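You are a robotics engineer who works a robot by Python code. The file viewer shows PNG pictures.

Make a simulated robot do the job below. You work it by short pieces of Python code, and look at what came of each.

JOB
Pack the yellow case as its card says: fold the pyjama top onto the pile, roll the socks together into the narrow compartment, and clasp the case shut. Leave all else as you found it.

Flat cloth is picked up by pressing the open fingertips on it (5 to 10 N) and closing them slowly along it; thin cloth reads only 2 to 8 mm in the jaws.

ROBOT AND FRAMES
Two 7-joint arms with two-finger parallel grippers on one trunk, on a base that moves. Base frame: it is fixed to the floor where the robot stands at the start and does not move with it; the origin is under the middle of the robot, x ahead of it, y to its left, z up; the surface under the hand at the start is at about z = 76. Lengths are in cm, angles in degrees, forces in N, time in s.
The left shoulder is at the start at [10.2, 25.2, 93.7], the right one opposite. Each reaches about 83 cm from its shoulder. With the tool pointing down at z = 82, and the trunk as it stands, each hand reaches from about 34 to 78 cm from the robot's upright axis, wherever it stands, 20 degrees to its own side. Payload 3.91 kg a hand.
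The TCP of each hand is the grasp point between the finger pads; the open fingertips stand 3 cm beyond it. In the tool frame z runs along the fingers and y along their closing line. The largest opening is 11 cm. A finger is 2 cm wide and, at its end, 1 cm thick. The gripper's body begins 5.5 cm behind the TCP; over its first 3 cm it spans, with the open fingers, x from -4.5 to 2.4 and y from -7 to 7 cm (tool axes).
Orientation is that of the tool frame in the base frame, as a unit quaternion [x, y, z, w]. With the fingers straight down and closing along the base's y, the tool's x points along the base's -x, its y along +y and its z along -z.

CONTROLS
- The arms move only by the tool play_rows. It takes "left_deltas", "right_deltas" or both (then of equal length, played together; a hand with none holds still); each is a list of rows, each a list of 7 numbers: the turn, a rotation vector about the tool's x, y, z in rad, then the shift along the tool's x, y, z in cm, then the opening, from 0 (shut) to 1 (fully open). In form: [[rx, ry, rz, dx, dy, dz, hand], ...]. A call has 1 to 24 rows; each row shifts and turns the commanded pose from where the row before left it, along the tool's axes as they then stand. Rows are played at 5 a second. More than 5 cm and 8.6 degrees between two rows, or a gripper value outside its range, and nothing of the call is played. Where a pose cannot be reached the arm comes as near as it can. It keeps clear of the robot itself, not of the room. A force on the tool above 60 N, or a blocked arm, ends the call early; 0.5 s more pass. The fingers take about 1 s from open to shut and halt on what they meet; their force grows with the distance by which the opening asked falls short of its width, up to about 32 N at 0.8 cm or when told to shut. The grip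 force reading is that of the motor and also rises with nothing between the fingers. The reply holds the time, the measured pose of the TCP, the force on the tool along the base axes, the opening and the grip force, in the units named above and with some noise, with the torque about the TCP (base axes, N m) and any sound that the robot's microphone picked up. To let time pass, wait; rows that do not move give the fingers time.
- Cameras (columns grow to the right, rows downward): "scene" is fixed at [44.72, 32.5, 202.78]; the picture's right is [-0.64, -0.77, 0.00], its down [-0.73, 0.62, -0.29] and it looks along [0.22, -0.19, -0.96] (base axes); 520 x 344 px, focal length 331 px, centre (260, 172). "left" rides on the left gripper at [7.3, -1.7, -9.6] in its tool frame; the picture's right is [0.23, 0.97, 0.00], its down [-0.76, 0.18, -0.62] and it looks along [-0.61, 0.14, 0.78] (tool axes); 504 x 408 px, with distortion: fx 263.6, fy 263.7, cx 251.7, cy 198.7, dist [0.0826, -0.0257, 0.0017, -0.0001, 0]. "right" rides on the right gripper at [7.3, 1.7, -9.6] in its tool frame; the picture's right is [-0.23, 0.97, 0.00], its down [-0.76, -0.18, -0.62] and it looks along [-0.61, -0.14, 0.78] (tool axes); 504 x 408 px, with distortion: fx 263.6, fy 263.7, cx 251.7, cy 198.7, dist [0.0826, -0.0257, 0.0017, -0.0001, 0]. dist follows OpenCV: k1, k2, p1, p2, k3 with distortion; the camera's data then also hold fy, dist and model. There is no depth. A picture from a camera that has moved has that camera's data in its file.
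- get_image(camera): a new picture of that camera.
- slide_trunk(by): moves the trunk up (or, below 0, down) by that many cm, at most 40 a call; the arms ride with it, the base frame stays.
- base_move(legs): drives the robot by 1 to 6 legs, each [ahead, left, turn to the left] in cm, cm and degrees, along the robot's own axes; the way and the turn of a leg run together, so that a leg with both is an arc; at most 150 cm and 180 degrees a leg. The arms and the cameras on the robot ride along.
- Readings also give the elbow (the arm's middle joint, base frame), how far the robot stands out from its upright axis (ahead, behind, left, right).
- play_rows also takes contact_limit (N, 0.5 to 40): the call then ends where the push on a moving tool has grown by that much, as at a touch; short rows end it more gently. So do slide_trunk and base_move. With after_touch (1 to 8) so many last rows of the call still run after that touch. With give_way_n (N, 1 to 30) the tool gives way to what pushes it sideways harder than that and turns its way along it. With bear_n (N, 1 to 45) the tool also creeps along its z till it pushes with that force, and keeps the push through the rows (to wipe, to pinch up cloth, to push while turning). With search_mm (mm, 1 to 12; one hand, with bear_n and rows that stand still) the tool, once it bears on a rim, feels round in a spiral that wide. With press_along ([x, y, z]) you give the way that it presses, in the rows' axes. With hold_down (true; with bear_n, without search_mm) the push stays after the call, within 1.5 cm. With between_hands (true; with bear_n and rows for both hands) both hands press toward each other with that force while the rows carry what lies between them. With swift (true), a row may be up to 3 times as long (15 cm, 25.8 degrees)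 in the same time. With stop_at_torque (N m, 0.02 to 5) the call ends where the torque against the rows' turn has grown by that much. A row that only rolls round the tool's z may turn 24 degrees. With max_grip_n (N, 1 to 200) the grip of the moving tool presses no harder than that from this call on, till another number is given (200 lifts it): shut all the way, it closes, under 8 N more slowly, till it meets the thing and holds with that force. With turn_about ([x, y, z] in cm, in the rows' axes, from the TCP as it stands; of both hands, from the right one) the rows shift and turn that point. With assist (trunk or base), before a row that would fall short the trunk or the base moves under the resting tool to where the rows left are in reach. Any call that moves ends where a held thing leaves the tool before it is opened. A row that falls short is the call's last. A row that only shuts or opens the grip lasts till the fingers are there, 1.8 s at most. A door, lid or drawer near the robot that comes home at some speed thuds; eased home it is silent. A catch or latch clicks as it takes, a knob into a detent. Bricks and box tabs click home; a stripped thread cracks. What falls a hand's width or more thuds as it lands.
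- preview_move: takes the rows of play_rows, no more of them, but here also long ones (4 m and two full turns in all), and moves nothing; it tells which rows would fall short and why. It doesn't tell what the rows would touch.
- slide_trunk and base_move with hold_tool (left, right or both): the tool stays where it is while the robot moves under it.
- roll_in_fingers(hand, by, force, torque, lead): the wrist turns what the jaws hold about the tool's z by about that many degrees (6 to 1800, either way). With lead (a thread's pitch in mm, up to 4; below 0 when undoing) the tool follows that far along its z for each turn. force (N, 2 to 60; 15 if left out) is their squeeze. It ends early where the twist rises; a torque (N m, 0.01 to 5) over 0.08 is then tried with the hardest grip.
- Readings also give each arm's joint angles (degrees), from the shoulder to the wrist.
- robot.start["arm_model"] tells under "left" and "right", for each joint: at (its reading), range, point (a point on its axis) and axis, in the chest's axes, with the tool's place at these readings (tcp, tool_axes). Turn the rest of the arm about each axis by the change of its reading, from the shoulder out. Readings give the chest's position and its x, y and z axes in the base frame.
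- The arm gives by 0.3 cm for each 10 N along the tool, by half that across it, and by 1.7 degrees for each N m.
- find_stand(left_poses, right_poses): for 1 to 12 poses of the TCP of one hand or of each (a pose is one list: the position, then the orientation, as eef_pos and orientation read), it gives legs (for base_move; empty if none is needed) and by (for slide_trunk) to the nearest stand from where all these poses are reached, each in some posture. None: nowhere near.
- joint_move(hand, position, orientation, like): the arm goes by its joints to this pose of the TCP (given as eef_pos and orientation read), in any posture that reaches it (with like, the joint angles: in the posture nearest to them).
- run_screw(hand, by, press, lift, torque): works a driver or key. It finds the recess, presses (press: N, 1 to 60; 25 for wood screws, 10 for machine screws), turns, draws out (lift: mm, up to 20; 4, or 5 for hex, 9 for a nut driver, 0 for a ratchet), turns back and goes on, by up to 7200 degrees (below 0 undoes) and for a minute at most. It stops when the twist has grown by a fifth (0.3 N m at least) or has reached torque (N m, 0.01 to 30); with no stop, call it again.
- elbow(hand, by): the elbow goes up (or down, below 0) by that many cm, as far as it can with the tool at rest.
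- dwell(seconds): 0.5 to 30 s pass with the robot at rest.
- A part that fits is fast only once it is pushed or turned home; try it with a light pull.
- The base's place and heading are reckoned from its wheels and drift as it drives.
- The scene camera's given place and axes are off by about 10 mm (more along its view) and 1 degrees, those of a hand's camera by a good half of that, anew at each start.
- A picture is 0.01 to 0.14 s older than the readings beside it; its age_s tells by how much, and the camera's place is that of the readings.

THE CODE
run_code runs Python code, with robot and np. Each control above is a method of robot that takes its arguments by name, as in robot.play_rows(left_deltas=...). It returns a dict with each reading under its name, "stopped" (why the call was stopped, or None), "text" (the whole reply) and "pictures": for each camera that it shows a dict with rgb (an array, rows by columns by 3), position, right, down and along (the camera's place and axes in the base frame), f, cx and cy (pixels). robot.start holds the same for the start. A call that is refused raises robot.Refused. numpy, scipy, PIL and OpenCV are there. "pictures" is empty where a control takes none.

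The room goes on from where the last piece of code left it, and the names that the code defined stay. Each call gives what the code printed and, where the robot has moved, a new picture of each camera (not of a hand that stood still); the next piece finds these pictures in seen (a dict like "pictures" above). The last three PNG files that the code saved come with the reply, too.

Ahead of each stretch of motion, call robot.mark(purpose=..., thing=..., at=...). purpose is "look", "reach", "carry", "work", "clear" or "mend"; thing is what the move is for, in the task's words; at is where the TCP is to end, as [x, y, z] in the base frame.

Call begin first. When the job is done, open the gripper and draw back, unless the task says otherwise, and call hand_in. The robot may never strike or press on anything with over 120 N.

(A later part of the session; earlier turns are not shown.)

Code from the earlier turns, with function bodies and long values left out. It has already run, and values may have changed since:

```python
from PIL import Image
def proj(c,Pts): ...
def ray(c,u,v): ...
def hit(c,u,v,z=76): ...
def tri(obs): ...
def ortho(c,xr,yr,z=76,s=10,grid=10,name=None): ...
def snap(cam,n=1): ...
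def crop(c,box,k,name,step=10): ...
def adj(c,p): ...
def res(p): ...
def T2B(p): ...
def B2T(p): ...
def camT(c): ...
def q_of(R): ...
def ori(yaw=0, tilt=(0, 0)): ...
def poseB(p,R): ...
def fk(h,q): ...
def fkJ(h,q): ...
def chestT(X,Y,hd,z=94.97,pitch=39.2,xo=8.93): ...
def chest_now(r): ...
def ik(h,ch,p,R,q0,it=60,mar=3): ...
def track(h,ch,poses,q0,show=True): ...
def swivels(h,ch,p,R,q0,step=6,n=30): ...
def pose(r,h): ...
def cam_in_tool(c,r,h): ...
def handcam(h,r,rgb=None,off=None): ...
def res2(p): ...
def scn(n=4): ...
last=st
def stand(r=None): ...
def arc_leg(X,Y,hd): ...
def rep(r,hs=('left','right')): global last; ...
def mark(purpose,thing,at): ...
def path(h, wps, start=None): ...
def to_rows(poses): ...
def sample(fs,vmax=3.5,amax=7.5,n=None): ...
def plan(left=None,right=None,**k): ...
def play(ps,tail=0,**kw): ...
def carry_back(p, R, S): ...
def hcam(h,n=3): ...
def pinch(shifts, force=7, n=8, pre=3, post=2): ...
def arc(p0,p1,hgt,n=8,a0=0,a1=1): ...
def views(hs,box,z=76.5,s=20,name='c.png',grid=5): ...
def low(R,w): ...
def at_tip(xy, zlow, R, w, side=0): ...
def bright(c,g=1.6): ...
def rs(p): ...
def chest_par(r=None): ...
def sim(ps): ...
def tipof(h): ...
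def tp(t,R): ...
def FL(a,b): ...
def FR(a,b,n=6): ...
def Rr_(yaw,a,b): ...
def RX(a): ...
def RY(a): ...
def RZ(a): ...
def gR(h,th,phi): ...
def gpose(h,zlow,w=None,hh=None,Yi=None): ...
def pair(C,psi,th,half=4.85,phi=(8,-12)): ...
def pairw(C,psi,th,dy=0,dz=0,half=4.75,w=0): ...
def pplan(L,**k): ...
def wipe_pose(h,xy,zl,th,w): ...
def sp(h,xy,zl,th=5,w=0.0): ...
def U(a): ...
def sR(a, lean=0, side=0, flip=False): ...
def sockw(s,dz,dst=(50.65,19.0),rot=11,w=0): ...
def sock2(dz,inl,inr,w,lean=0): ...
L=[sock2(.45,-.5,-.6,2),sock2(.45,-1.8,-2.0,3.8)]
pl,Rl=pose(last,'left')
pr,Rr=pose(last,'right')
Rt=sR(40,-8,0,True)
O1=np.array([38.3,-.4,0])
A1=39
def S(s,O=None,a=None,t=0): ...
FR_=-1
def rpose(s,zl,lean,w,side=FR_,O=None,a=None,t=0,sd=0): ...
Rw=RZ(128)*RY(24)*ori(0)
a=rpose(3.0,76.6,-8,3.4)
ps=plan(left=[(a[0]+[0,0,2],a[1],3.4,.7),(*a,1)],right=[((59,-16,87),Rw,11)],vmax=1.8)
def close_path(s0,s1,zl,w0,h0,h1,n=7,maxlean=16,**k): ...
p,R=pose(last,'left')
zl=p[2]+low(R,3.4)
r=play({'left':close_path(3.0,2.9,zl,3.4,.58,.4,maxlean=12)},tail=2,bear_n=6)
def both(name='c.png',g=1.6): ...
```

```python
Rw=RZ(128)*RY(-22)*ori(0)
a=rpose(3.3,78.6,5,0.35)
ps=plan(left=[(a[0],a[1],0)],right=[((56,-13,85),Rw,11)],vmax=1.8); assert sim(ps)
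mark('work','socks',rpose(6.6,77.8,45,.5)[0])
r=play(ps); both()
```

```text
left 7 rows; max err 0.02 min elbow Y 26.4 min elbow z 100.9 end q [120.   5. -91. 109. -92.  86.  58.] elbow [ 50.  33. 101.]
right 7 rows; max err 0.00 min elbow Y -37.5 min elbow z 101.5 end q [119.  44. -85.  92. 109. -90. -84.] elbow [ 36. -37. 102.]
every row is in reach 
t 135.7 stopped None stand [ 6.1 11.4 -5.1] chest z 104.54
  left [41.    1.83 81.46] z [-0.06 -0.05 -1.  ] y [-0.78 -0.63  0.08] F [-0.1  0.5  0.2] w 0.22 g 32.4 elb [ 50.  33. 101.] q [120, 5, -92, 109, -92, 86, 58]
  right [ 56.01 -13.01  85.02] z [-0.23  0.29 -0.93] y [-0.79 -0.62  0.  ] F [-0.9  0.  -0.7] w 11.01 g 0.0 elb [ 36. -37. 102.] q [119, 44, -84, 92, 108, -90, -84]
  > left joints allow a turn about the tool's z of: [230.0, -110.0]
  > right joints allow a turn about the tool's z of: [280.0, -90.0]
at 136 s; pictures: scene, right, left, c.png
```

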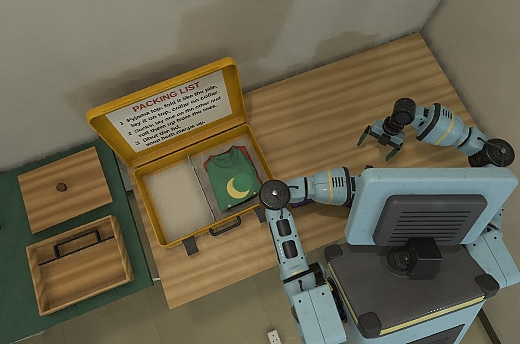

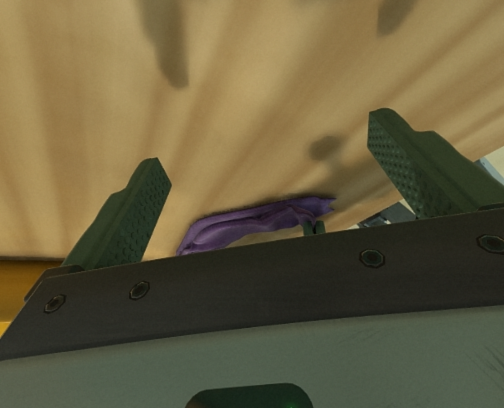

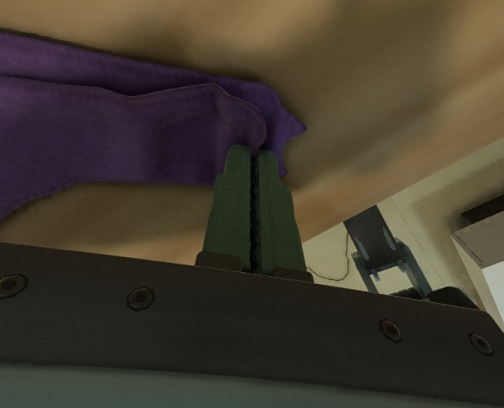

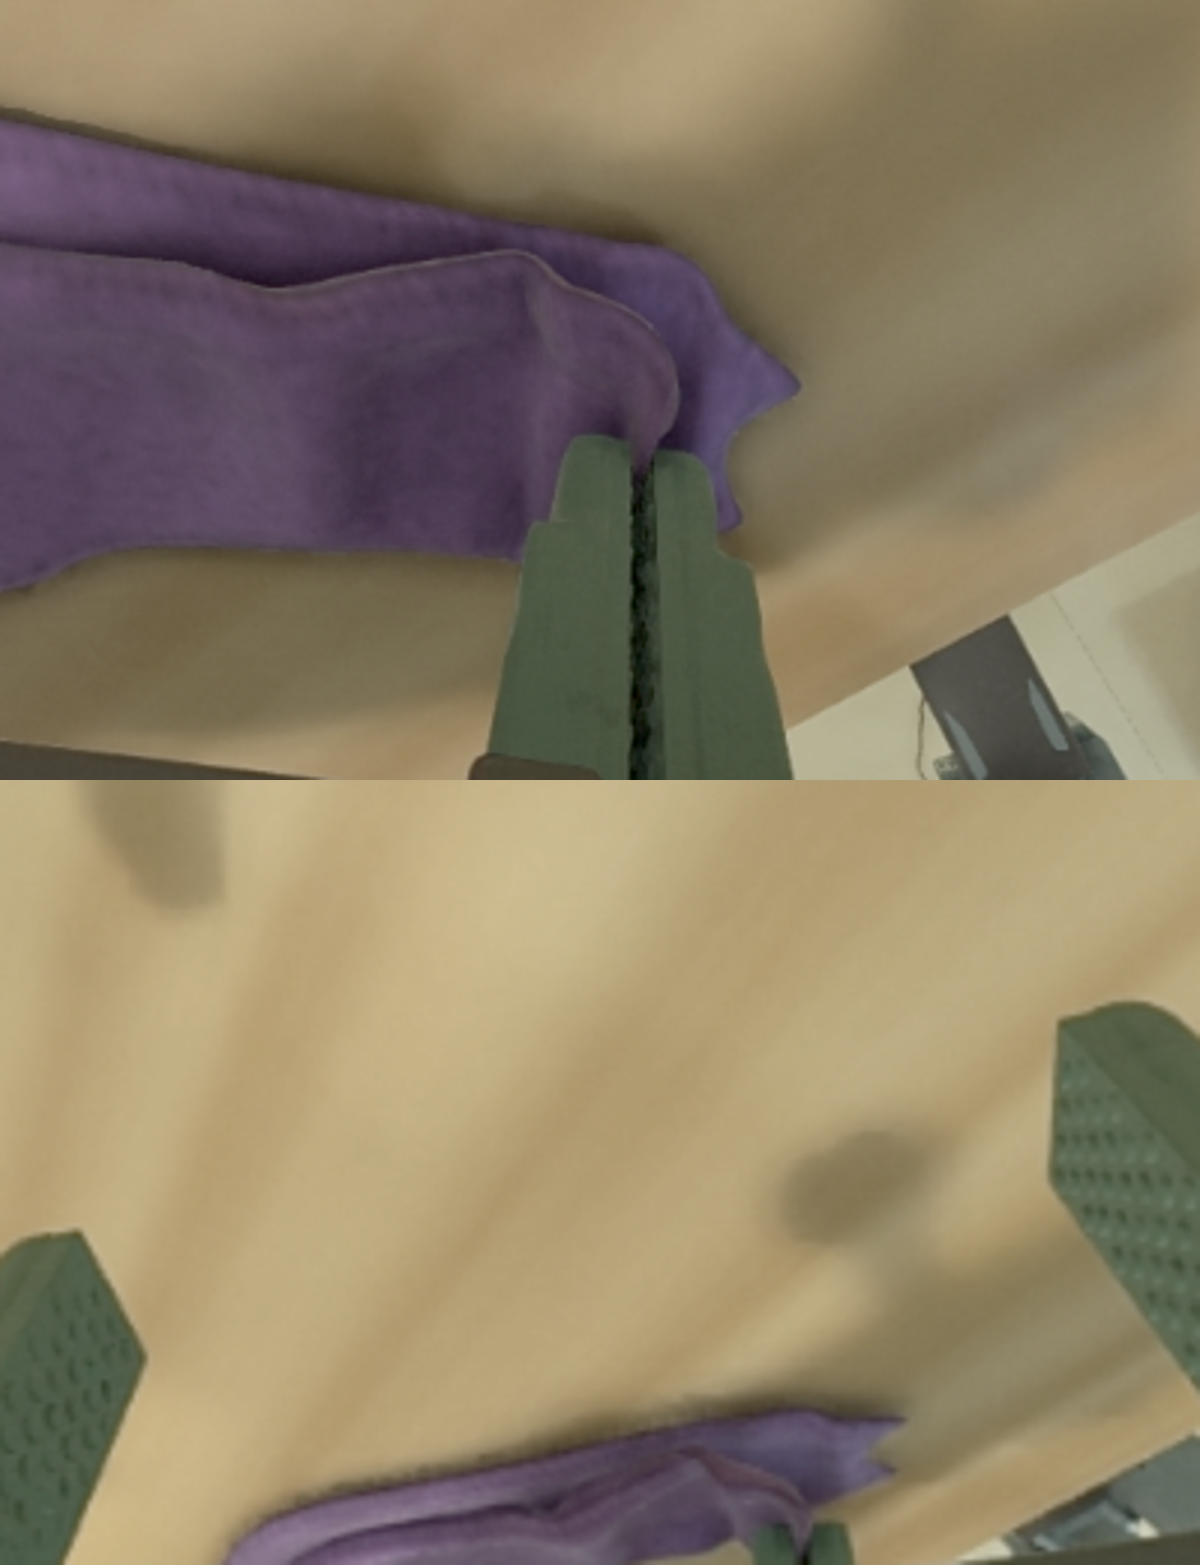

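```python
a=rpose(3.0,77.2,0,.3);b=rpose(5.0,77.1,-5,5.4)
ps=plan(left=[(a[0],a[1],0,.4),(*b,1)],vmax=1.0); assert sim(ps)
mark('mend','socks',b[0])
r=play(ps,tail=1)
def both(name='c.png',g=1.6,box=(150,140,400,270)):
    a=crop(bright(hcam('left'),g),(40,0,440,260),3,None,0);b=crop(bright(hcam('right'),g),box,5,None,0)
    im=Image.new('RGB',(1250,780+b.size[1]));im.paste(a,(0,0));im.paste(b,(0,780));im.save(name)
both()
```

```text
left 4 rows; max err 0.05 min elbow Y 28.8 min elbow z 100.8 end q [122.  -2. -96. 108. -96.  90.  64.] elbow [ 49.  29. 102.]
every row is in reach 
t 136.8 stopped None stand [ 6.1 11.4 -5.1] chest z 104.54
  left [39.94  0.89 80.35] z [ 0.06  0.05 -1.  ] y [-0.77 -0.63 -0.08] F [0.4 0.4 0.2] w 5.44 g 0.1 elb [ 49.  29. 102.] q [122, -2, -96, 108, -96, 90, 64]
  > left joints allow a turn about the tool's z of: [230.0, -110.0]
at 137 s; pictures: scene, left, c.png
```

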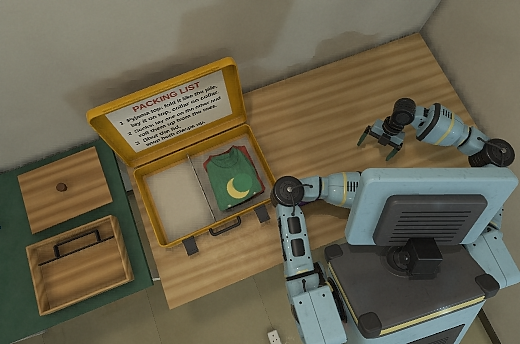

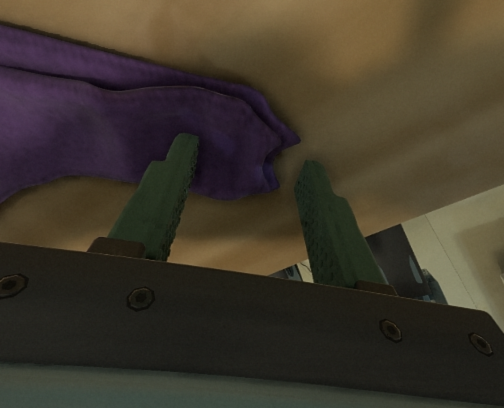

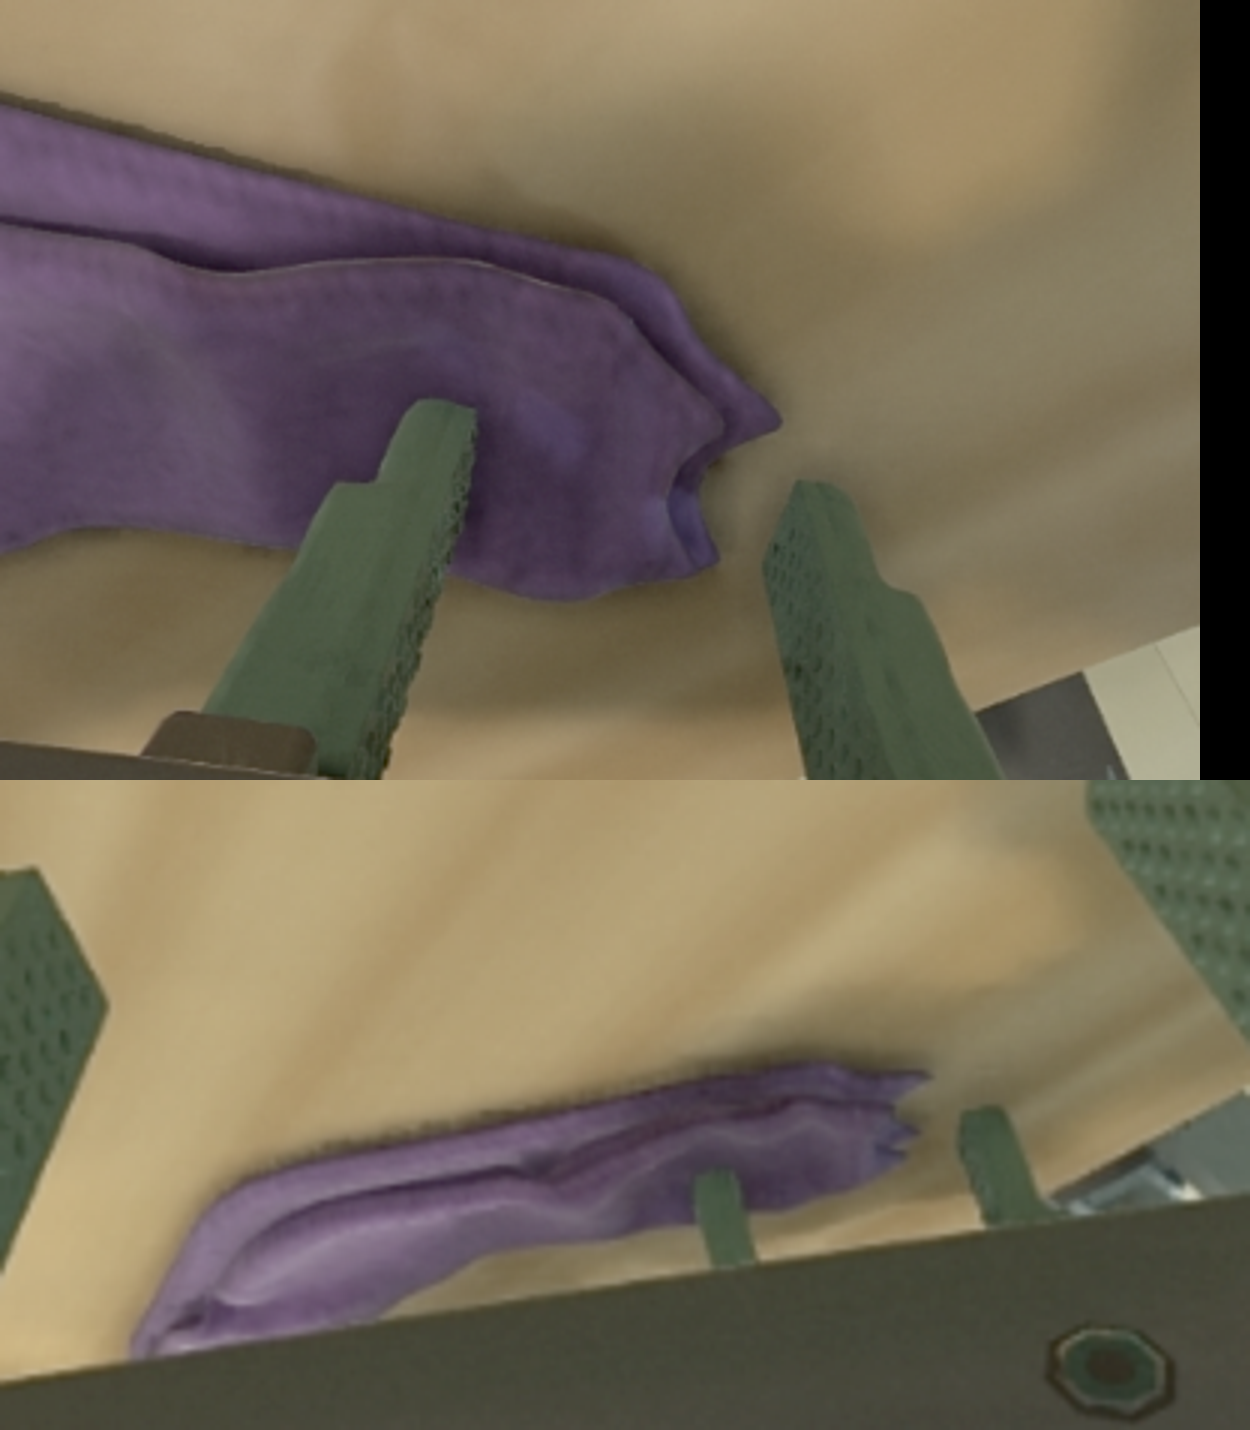

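```python
import inspect
both()
```

```text
at 137 s; pictures: c.png
```

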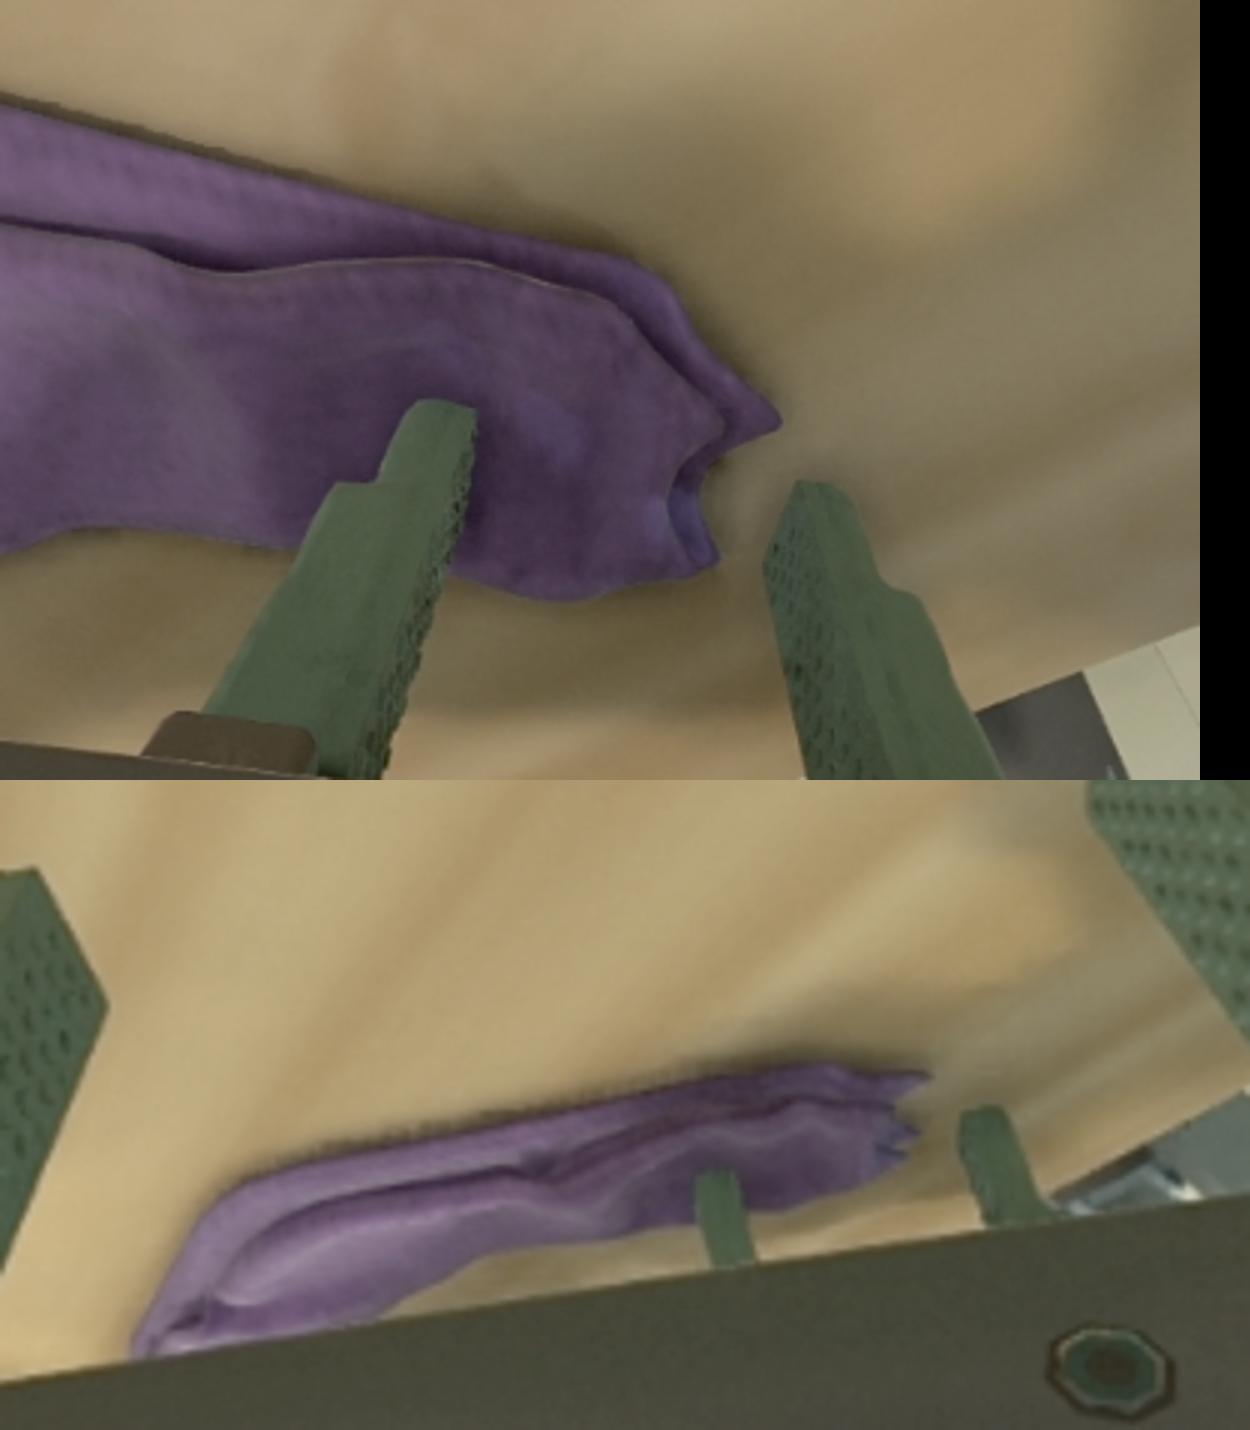

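```python
c=scn()
im=Image.fromarray(c['rgb']).resize((1560,1032),Image.LANCZOS); im.save('a.png')
views(['scene','left'],((28,62),(-12,36)),76.6,20,'b.png')
print(robot.start['arm_model']['left'])
```

```text
{'at': [158.44, 24.3, -78.22, 101.51, -57.96, 106.1, -94.99], 'range': [[-66.0, 170.0], [-23.0, 147.0], [-147.0, 147.0], [2.0, 144.0], [-164.0, 164.0], [-115.0, 115.0], [-172.0, 172.0]], 'point': [[2.0, 18.2, 0.0], [2.0, 25.2, 0.0], [5.34, 29.31, 8.46], [13.02, 36.22, 29.56], [12.92, 27.5, 34.99], [10.67, 7.52, 40.66], [14.16, 7.51, 36.4]], 'axis': [[0.0, -1.0, 0.0], [-0.93, 0.0, 0.3675], [-0.3349, -0.4116, -0.8476], [0.9413, -0.186, -0.2817], [0.1077, 0.9564, -0.2716], [0.7706, 0.0923, 0.6306], [-0.6334, 0.0011, 0.7738]], 'slides': [False, False, False, False, False, False, False], 'tcp': [22.71, 7.5, 25.96], 'tool_axes': [[-0.7738, -0.0053, -0.6334], [-0.0035, 1.0, -0.0042], [0.6334, -0.0011, -0.7738]]}
at 137 s; pictures: a.png, b.png
```

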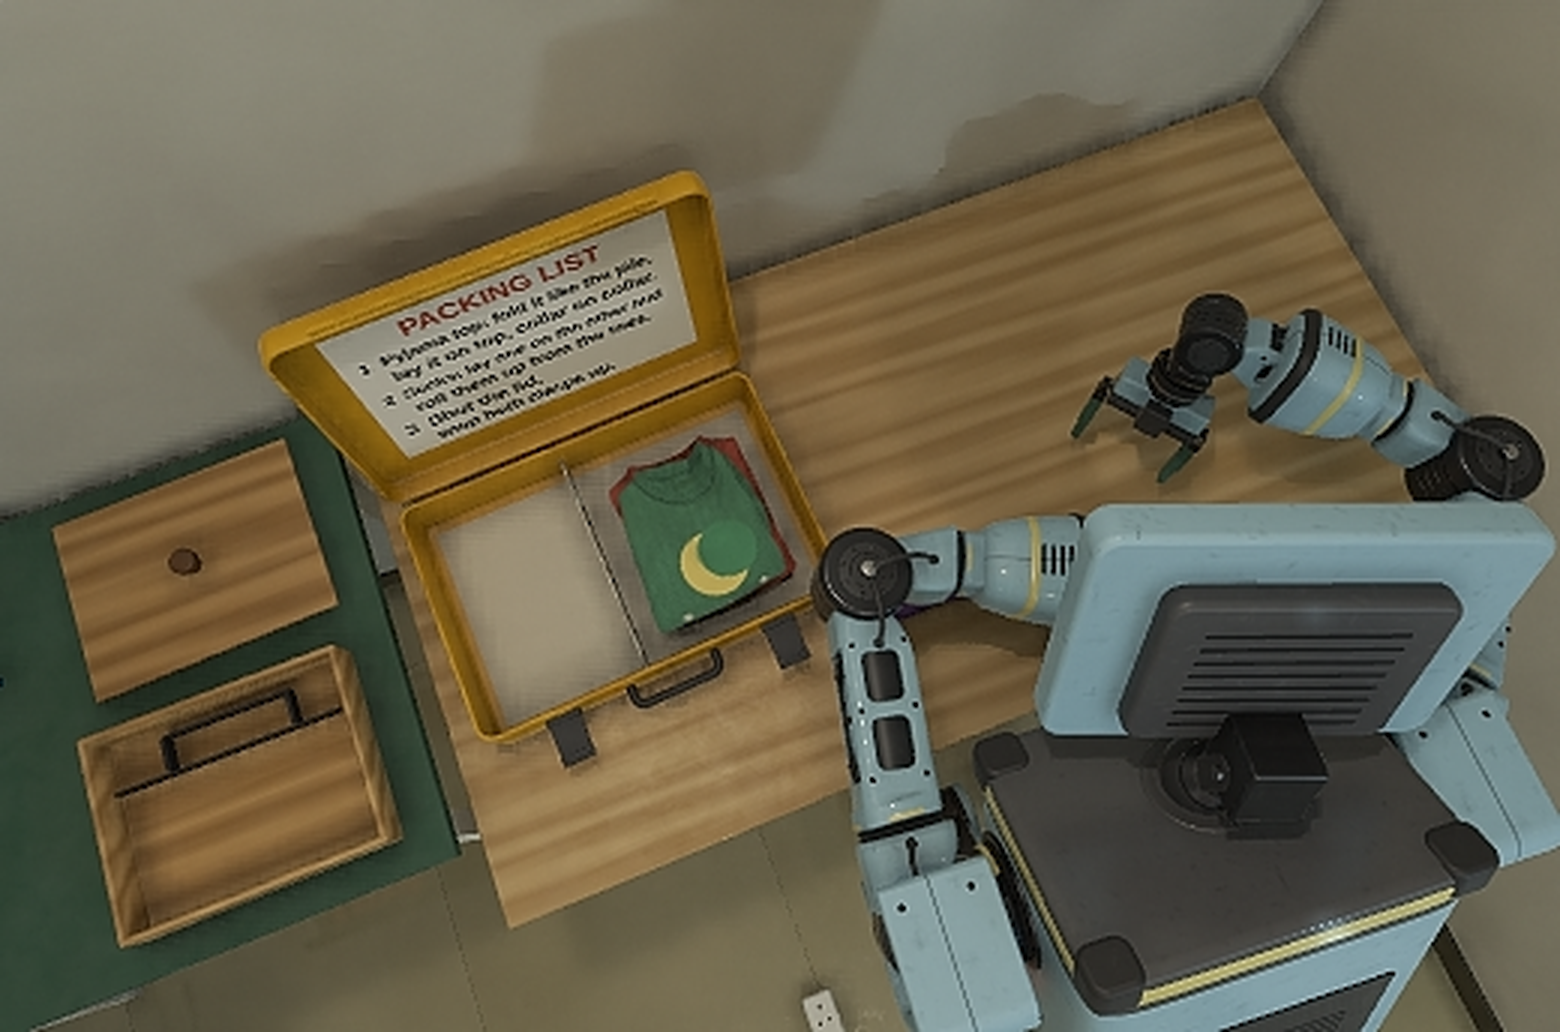

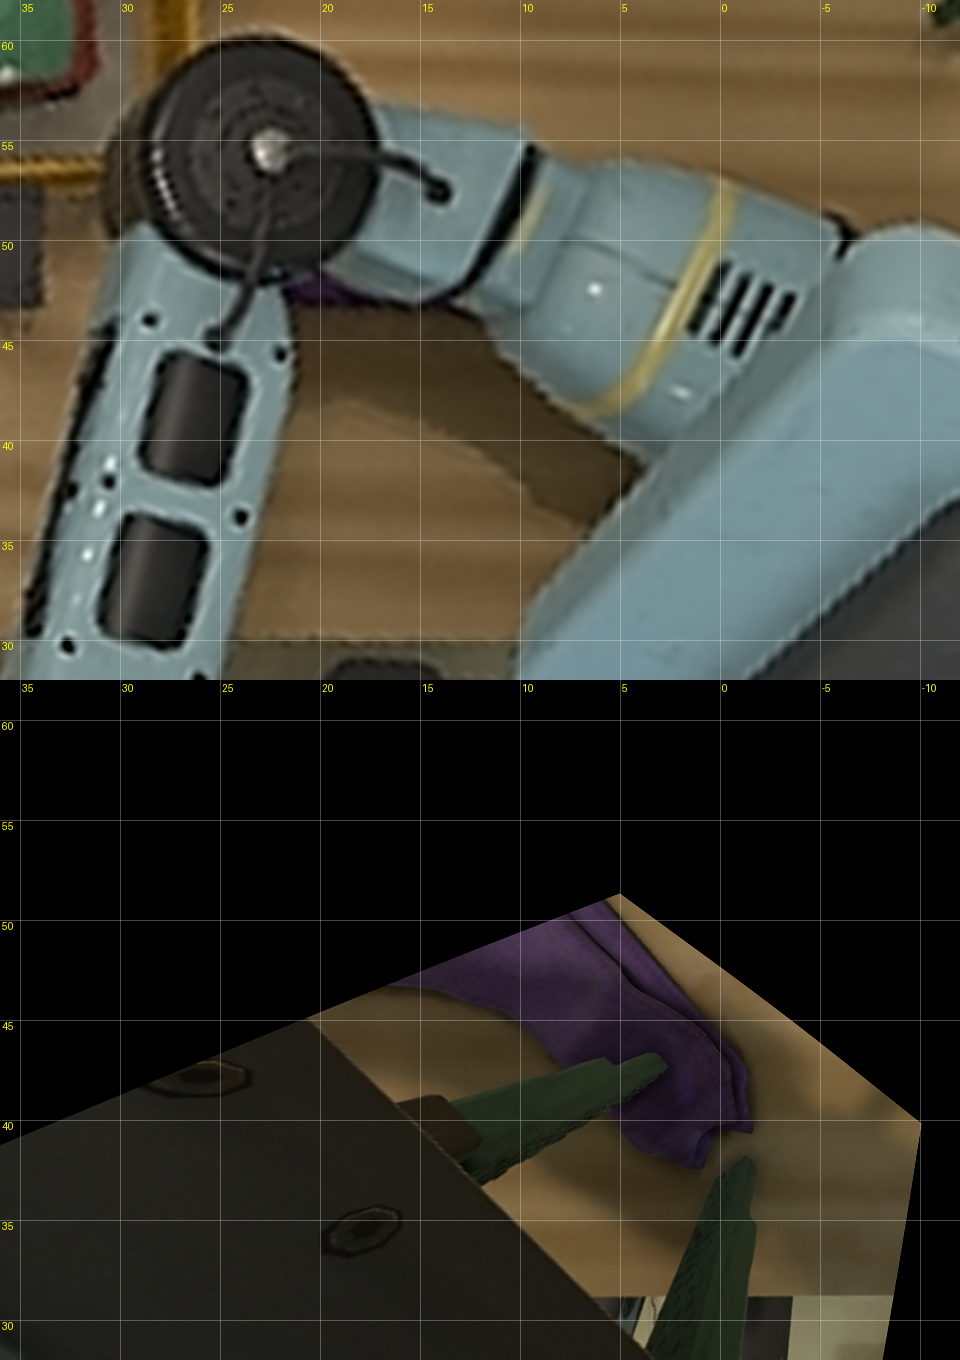

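```python
mark('reach','toes of both socks',rpose(6.0,76.25,-8,0.8)[0])
ps=plan(left=[rpose(6.0,76.55,-3.8,6.3)],n=2); assert sim(ps); play(ps)
p,R,w=rpose(6.0,76.55,-3.8,6.3)
seq=close_path(6.0,5.9,76.55,6.3,0.47,0.25,n=10,maxlean=8)
seq=[seq[0]]*3+seq
r=play({'left':seq},tail=2,bear_n=6)
p,R=pose(last,'left'); print('low',p[2]+low(R,0.8))
both()
```

```text
left 2 rows; max err 0.00 min elbow Y 28.9 min elbow z 101.5 end q [121.  -0. -96. 108. -96.  89.  63.] elbow [ 49.  30. 101.]
every row is in reach 
t 137.7 stopped None stand [ 6.1 11.4 -5.1] chest z 104.54
  left [40.39  1.25 79.83] z [ 0.05  0.05 -1.  ] y [-0.78 -0.62 -0.07] F [0.2 0.5 0.1] w 6.34 g 0.0 elb [ 49.  30. 101.] q [121, -1, -96, 108, -96, 89, 63]
  > left joints allow a turn about the tool's z of: [230.0, -110.0]
t 145.6 stopped None stand [ 6.1 11.4 -5.1] chest z 104.54
  left [42.18  2.71 79.43] z [ 0.11  0.09 -0.99] y [-0.77 -0.62 -0.14] F [-0.5 -0.3  5.9] w 0.74 g 4.9 elb [ 49.  30. 102.] q [122, 1, -98, 108, -98, 90, 62]
  > left joints allow a turn about the tool's z of: [230.0, -110.0]
low 76.28836483077308
at 146 s; pictures: scene, left, c.png
```

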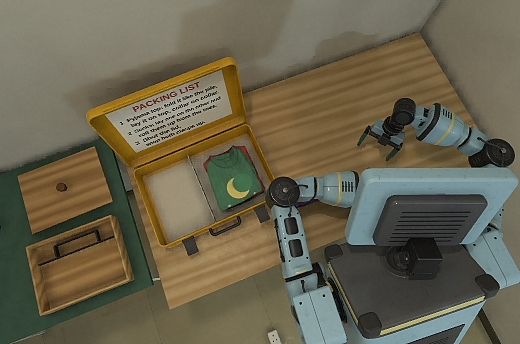

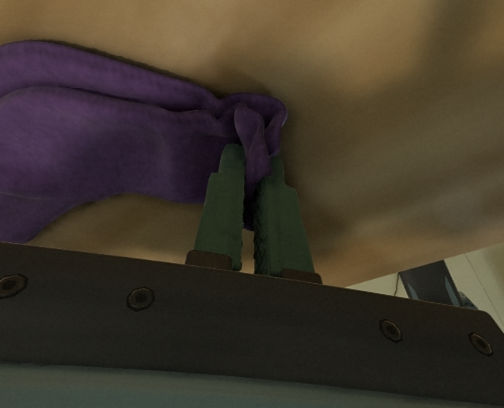

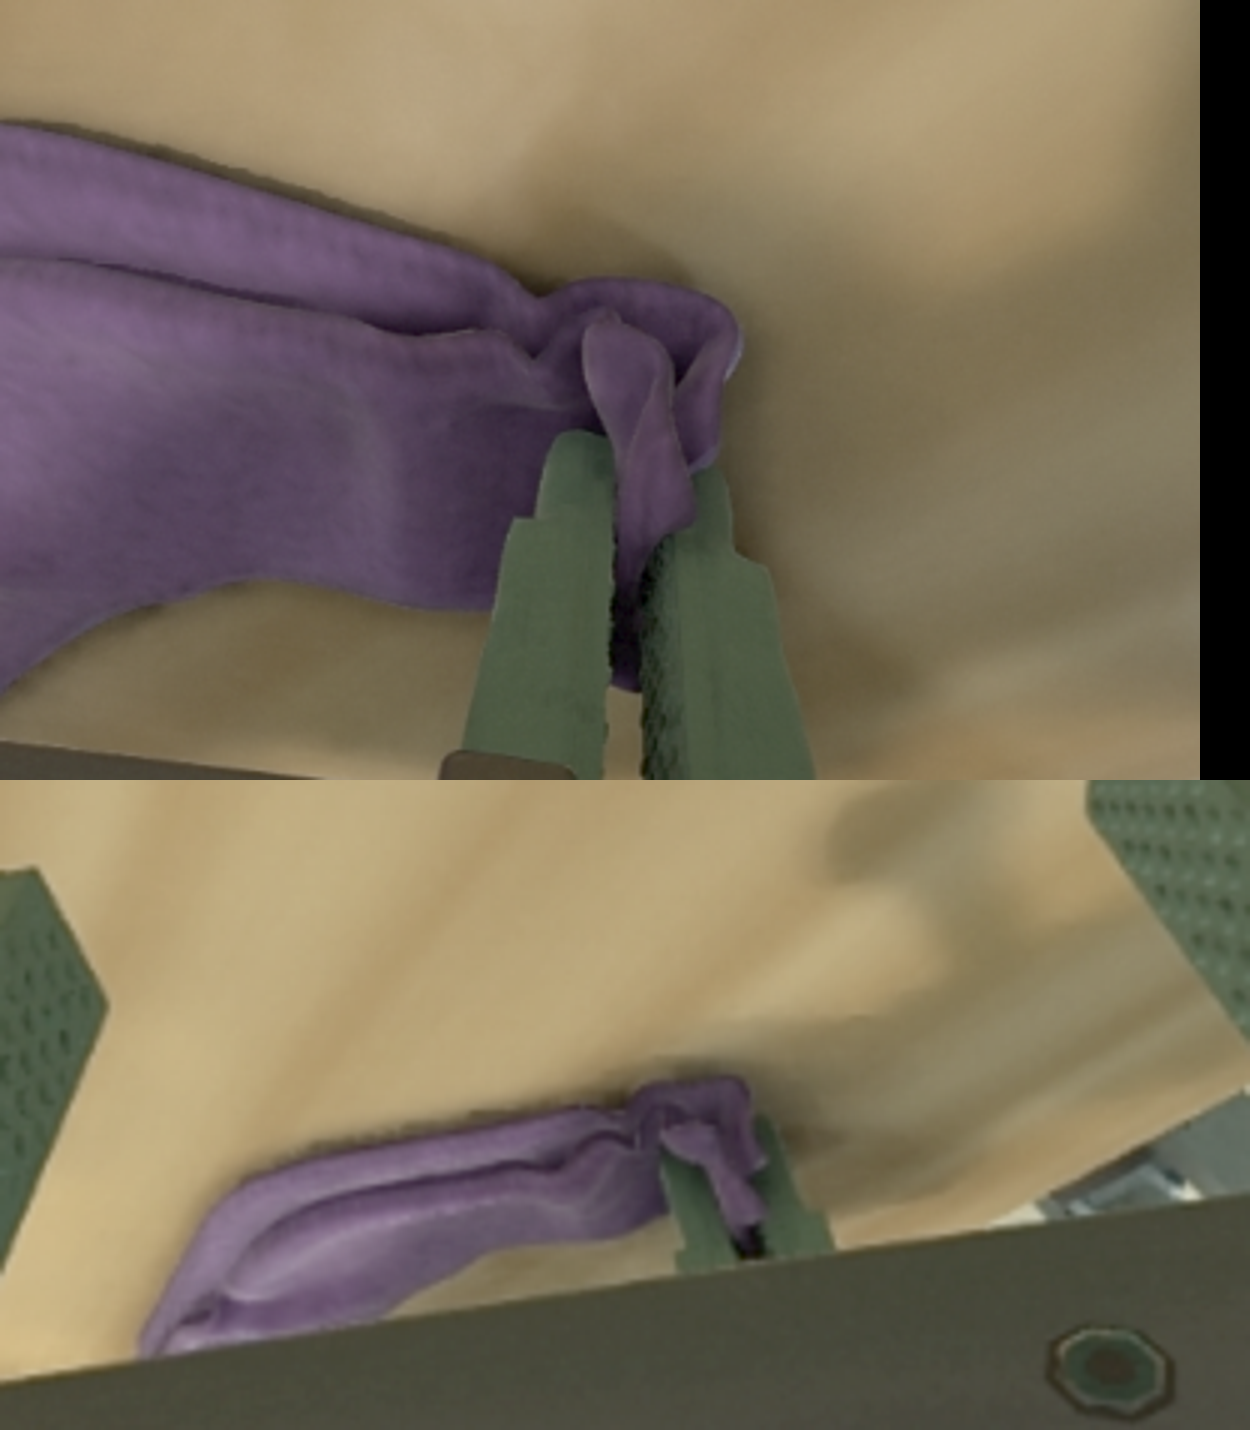

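```python
def wp(s,zl,lean,wcmd,wreal=None,**k):
    p,R,_=rpose(s,zl,lean,wcmd if wreal is None else wreal,**k); return (p,R,wcmd)
W=[wp(6.0,77.5,3,0,.8),wp(6.6,78.1,25,0,.8),wp(7.8,77.6,48,0,.8)]
mark('work','socks: first turn from the toes',W[-1][0])
ps=plan(left=W,amax=7); assert sim(ps); r=play(ps)
both()
```

```text
left 9 rows; max err 0.00 min elbow Y 30.3 min elbow z 91.4 end q [100.  23. -77.  97. -67.  76.  21.] elbow [47. 44. 91.]
every row is in reach 
t 148.0 stopped None stand [ 6.1 11.4 -5.1] chest z 104.54
  left [45.98  5.89 80.24] z [-0.57 -0.47 -0.67] y [-0.52 -0.43  0.74] F [-0.3  0.7 -0.1] w 0.51 g 32.4 elb [46. 44. 91.] q [100, 24, -77, 97, -68, 76, 21]
  > left joints allow a turn about the tool's z of: [190.0, -210.0]
at 148 s; pictures: scene, left, c.png
```

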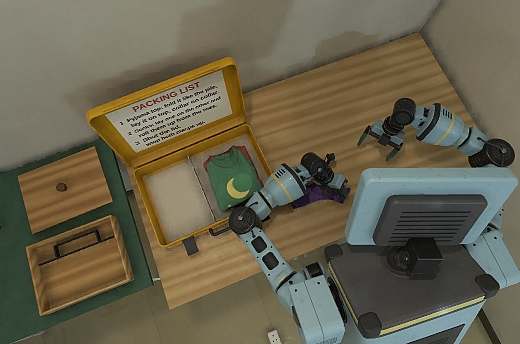

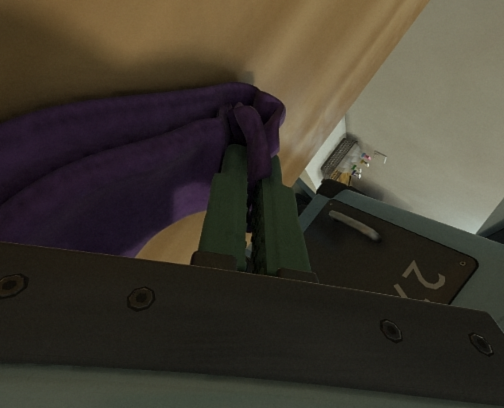

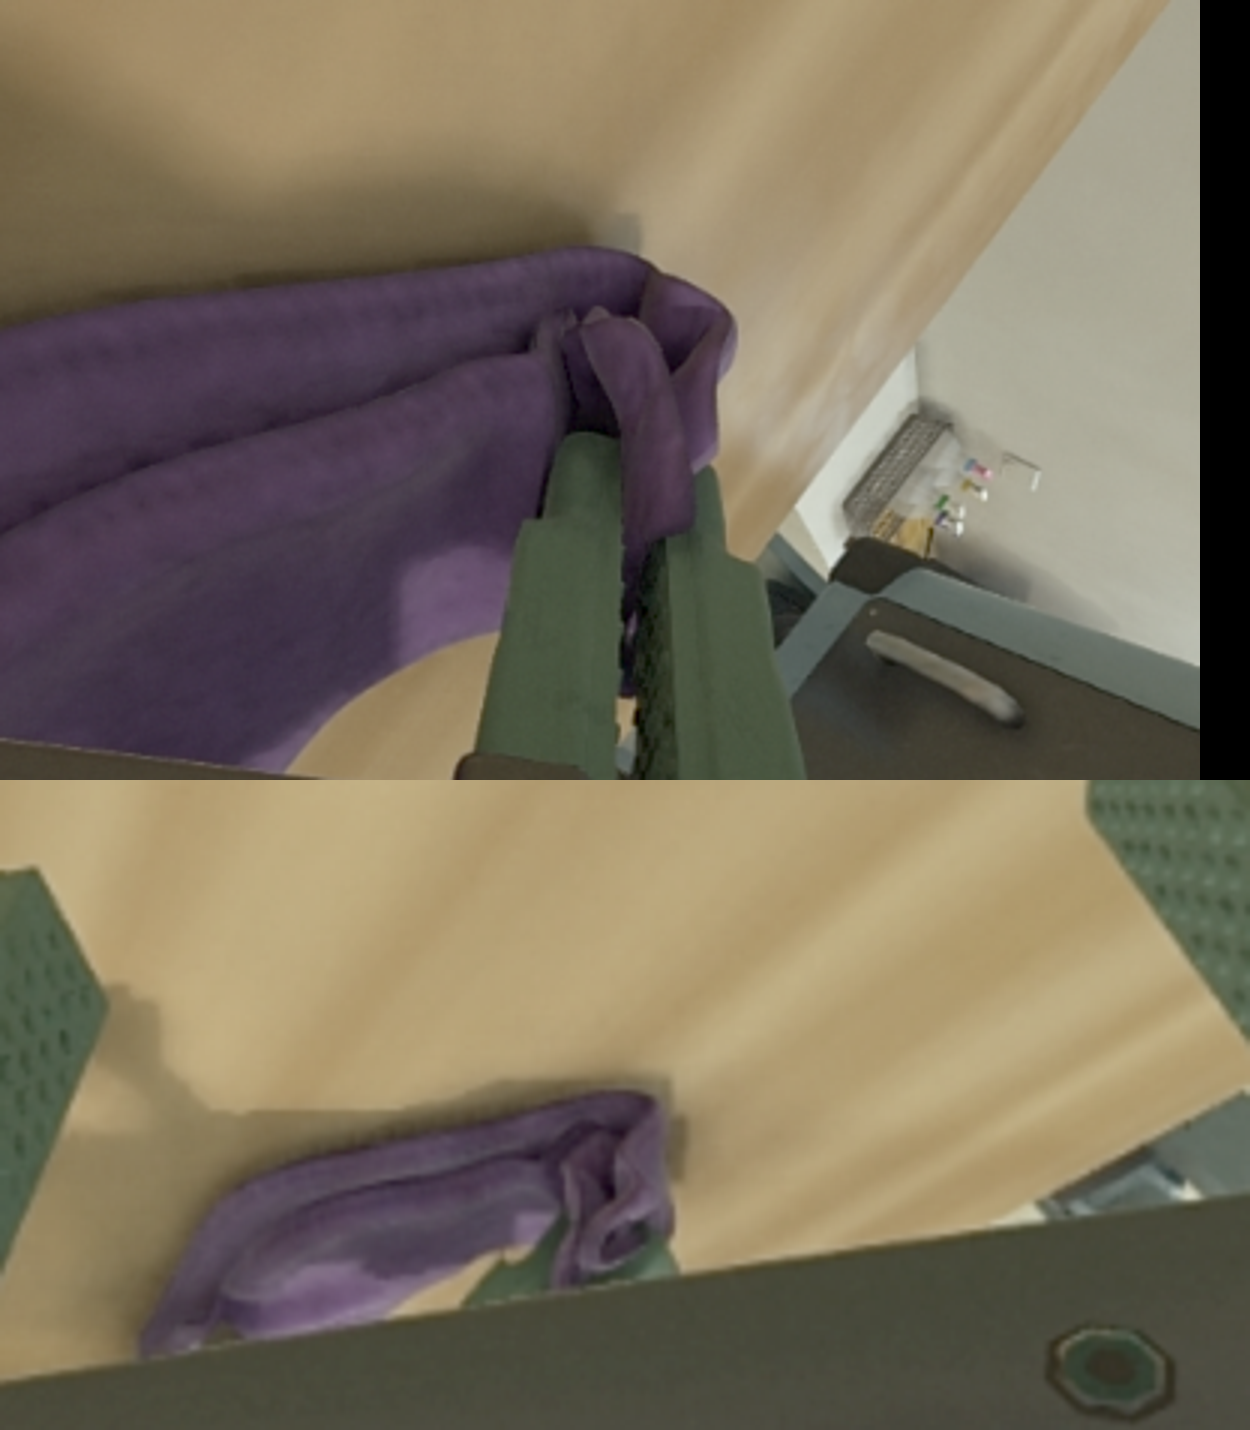

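```python
cl=hcam('left',6); cr=hcam('right',6)
a=crop(bright(cl,2.0),(190,70,310,200),8,None,0); b=crop(bright(cr,1.8),(235,190,305,250),14,None,0)
im=Image.new('RGB',(a.size[0]+b.size[0],max(a.size[1],b.size[1])));im.paste(a,(0,0));im.paste(b,(a.size[0],0));im.save('c.png')
views(['scene'],((30,62),(-10,34)),76.6,24,'b.png')
print(cr['position'] if 'position' in cr else cr.keys())
for s in (5,6,7,8,9,10,12,15):
    print(s,[proj(cr,np.r_[S(s,t=t),76.4]).round(0) for t in (3.2,0)],proj(cl,np.r_[S(s,t=3.2),76.4]).round(0))
```

```text
[ 61.24757722 -21.57988763  91.42513821]
5 [array([289., 200.]), array([292., 212.])] [272.  84.]
6 [array([281., 202.]), array([284., 213.])] [260.  85.]
7 [array([273., 203.]), array([276., 215.])] [247.  86.]
8 [array([264., 205.]), array([269., 216.])] [233.  87.]
9 [array([256., 206.]), array([261., 217.])] [217.  88.]
10 [array([248., 208.]), array([254., 218.])] [200.  89.]
12 [array([232., 211.]), array([239., 221.])] [156.  92.]
15 [array([209., 215.]), array([218., 225.])] [59. 97.]
at 148 s; pictures: c.png, b.png
```

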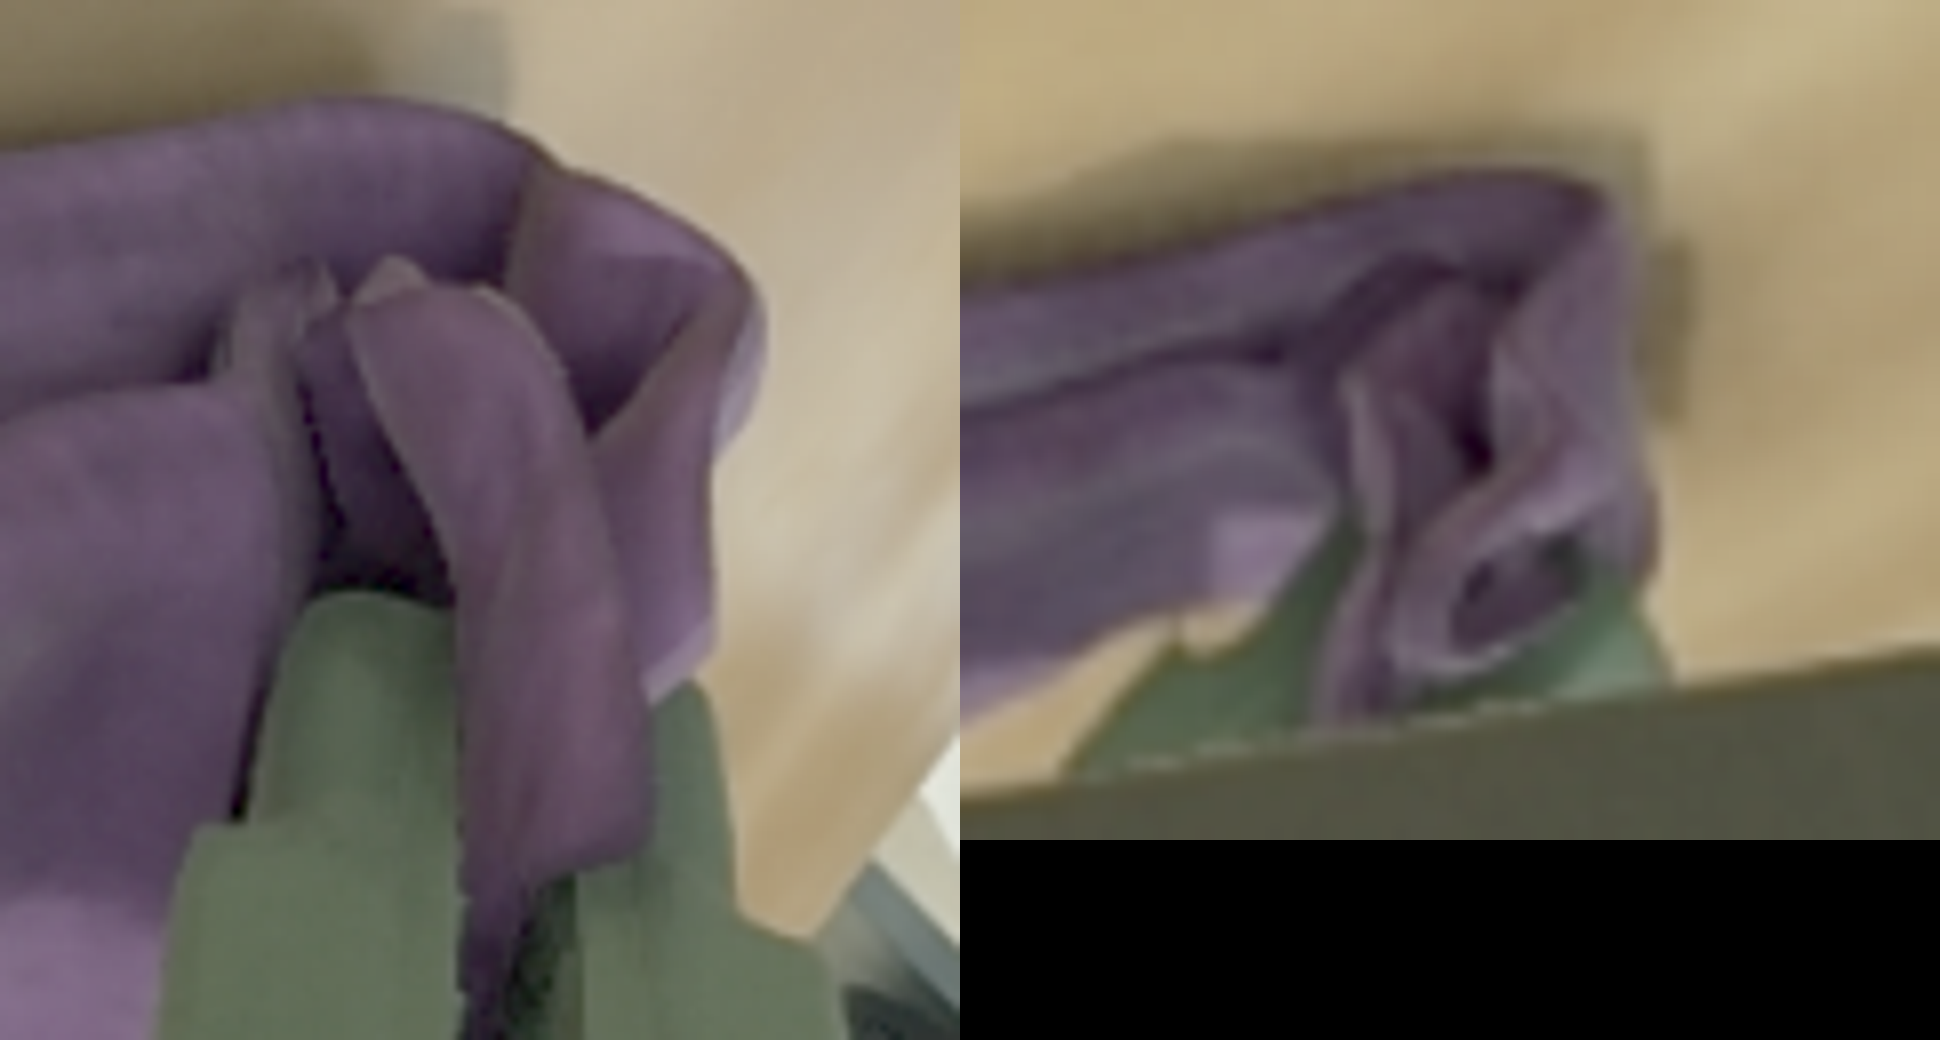

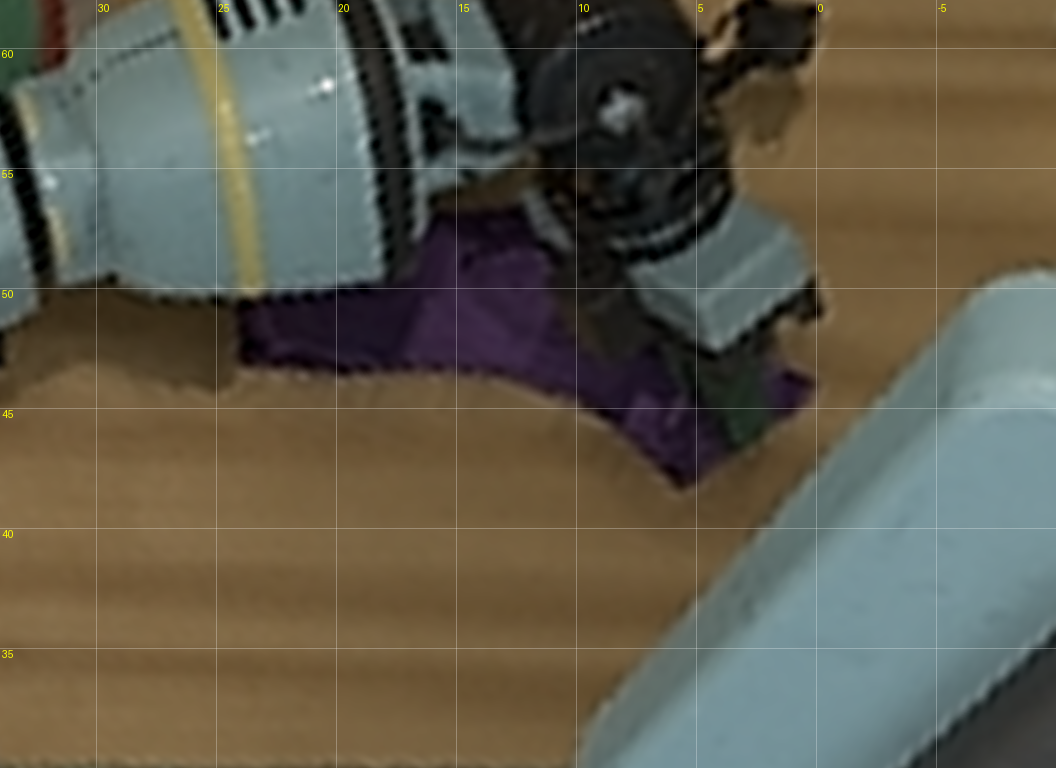

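```python
W=[wp(8.2,77.5,48,1.6),wp(8.9,77.4,48,3.0),wp(11,77.3,43,3.0),wp(13.6,77.3,34,3.0)]
mark('work','socks: lay the toes over',W[-1][0])
ps=plan(left=W,vmax=1.0,amax=5); assert sim(ps); r=play(ps)
both()
```

```text
left 6 rows; max err 0.04 min elbow Y 43.7 min elbow z 91.2 end q [107.  25. -80.  98. -74.  80.  24.] elbow [48. 44. 95.]
every row is in reach 
t 149.6 stopped None stand [ 6.1 11.4 -5.1] chest z 104.54
  left [49.3   8.35 81.08] z [-0.44 -0.35 -0.83] y [-0.65 -0.52  0.56] F [-0.2  0.7 -0.1] w 3.01 g 0.1 elb [48. 44. 95.] q [107, 24, -80, 98, -74, 81, 24]
  > left joints allow a turn about the tool's z of: [190.0, -190.0]
at 150 s; pictures: scene, left, c.png
```

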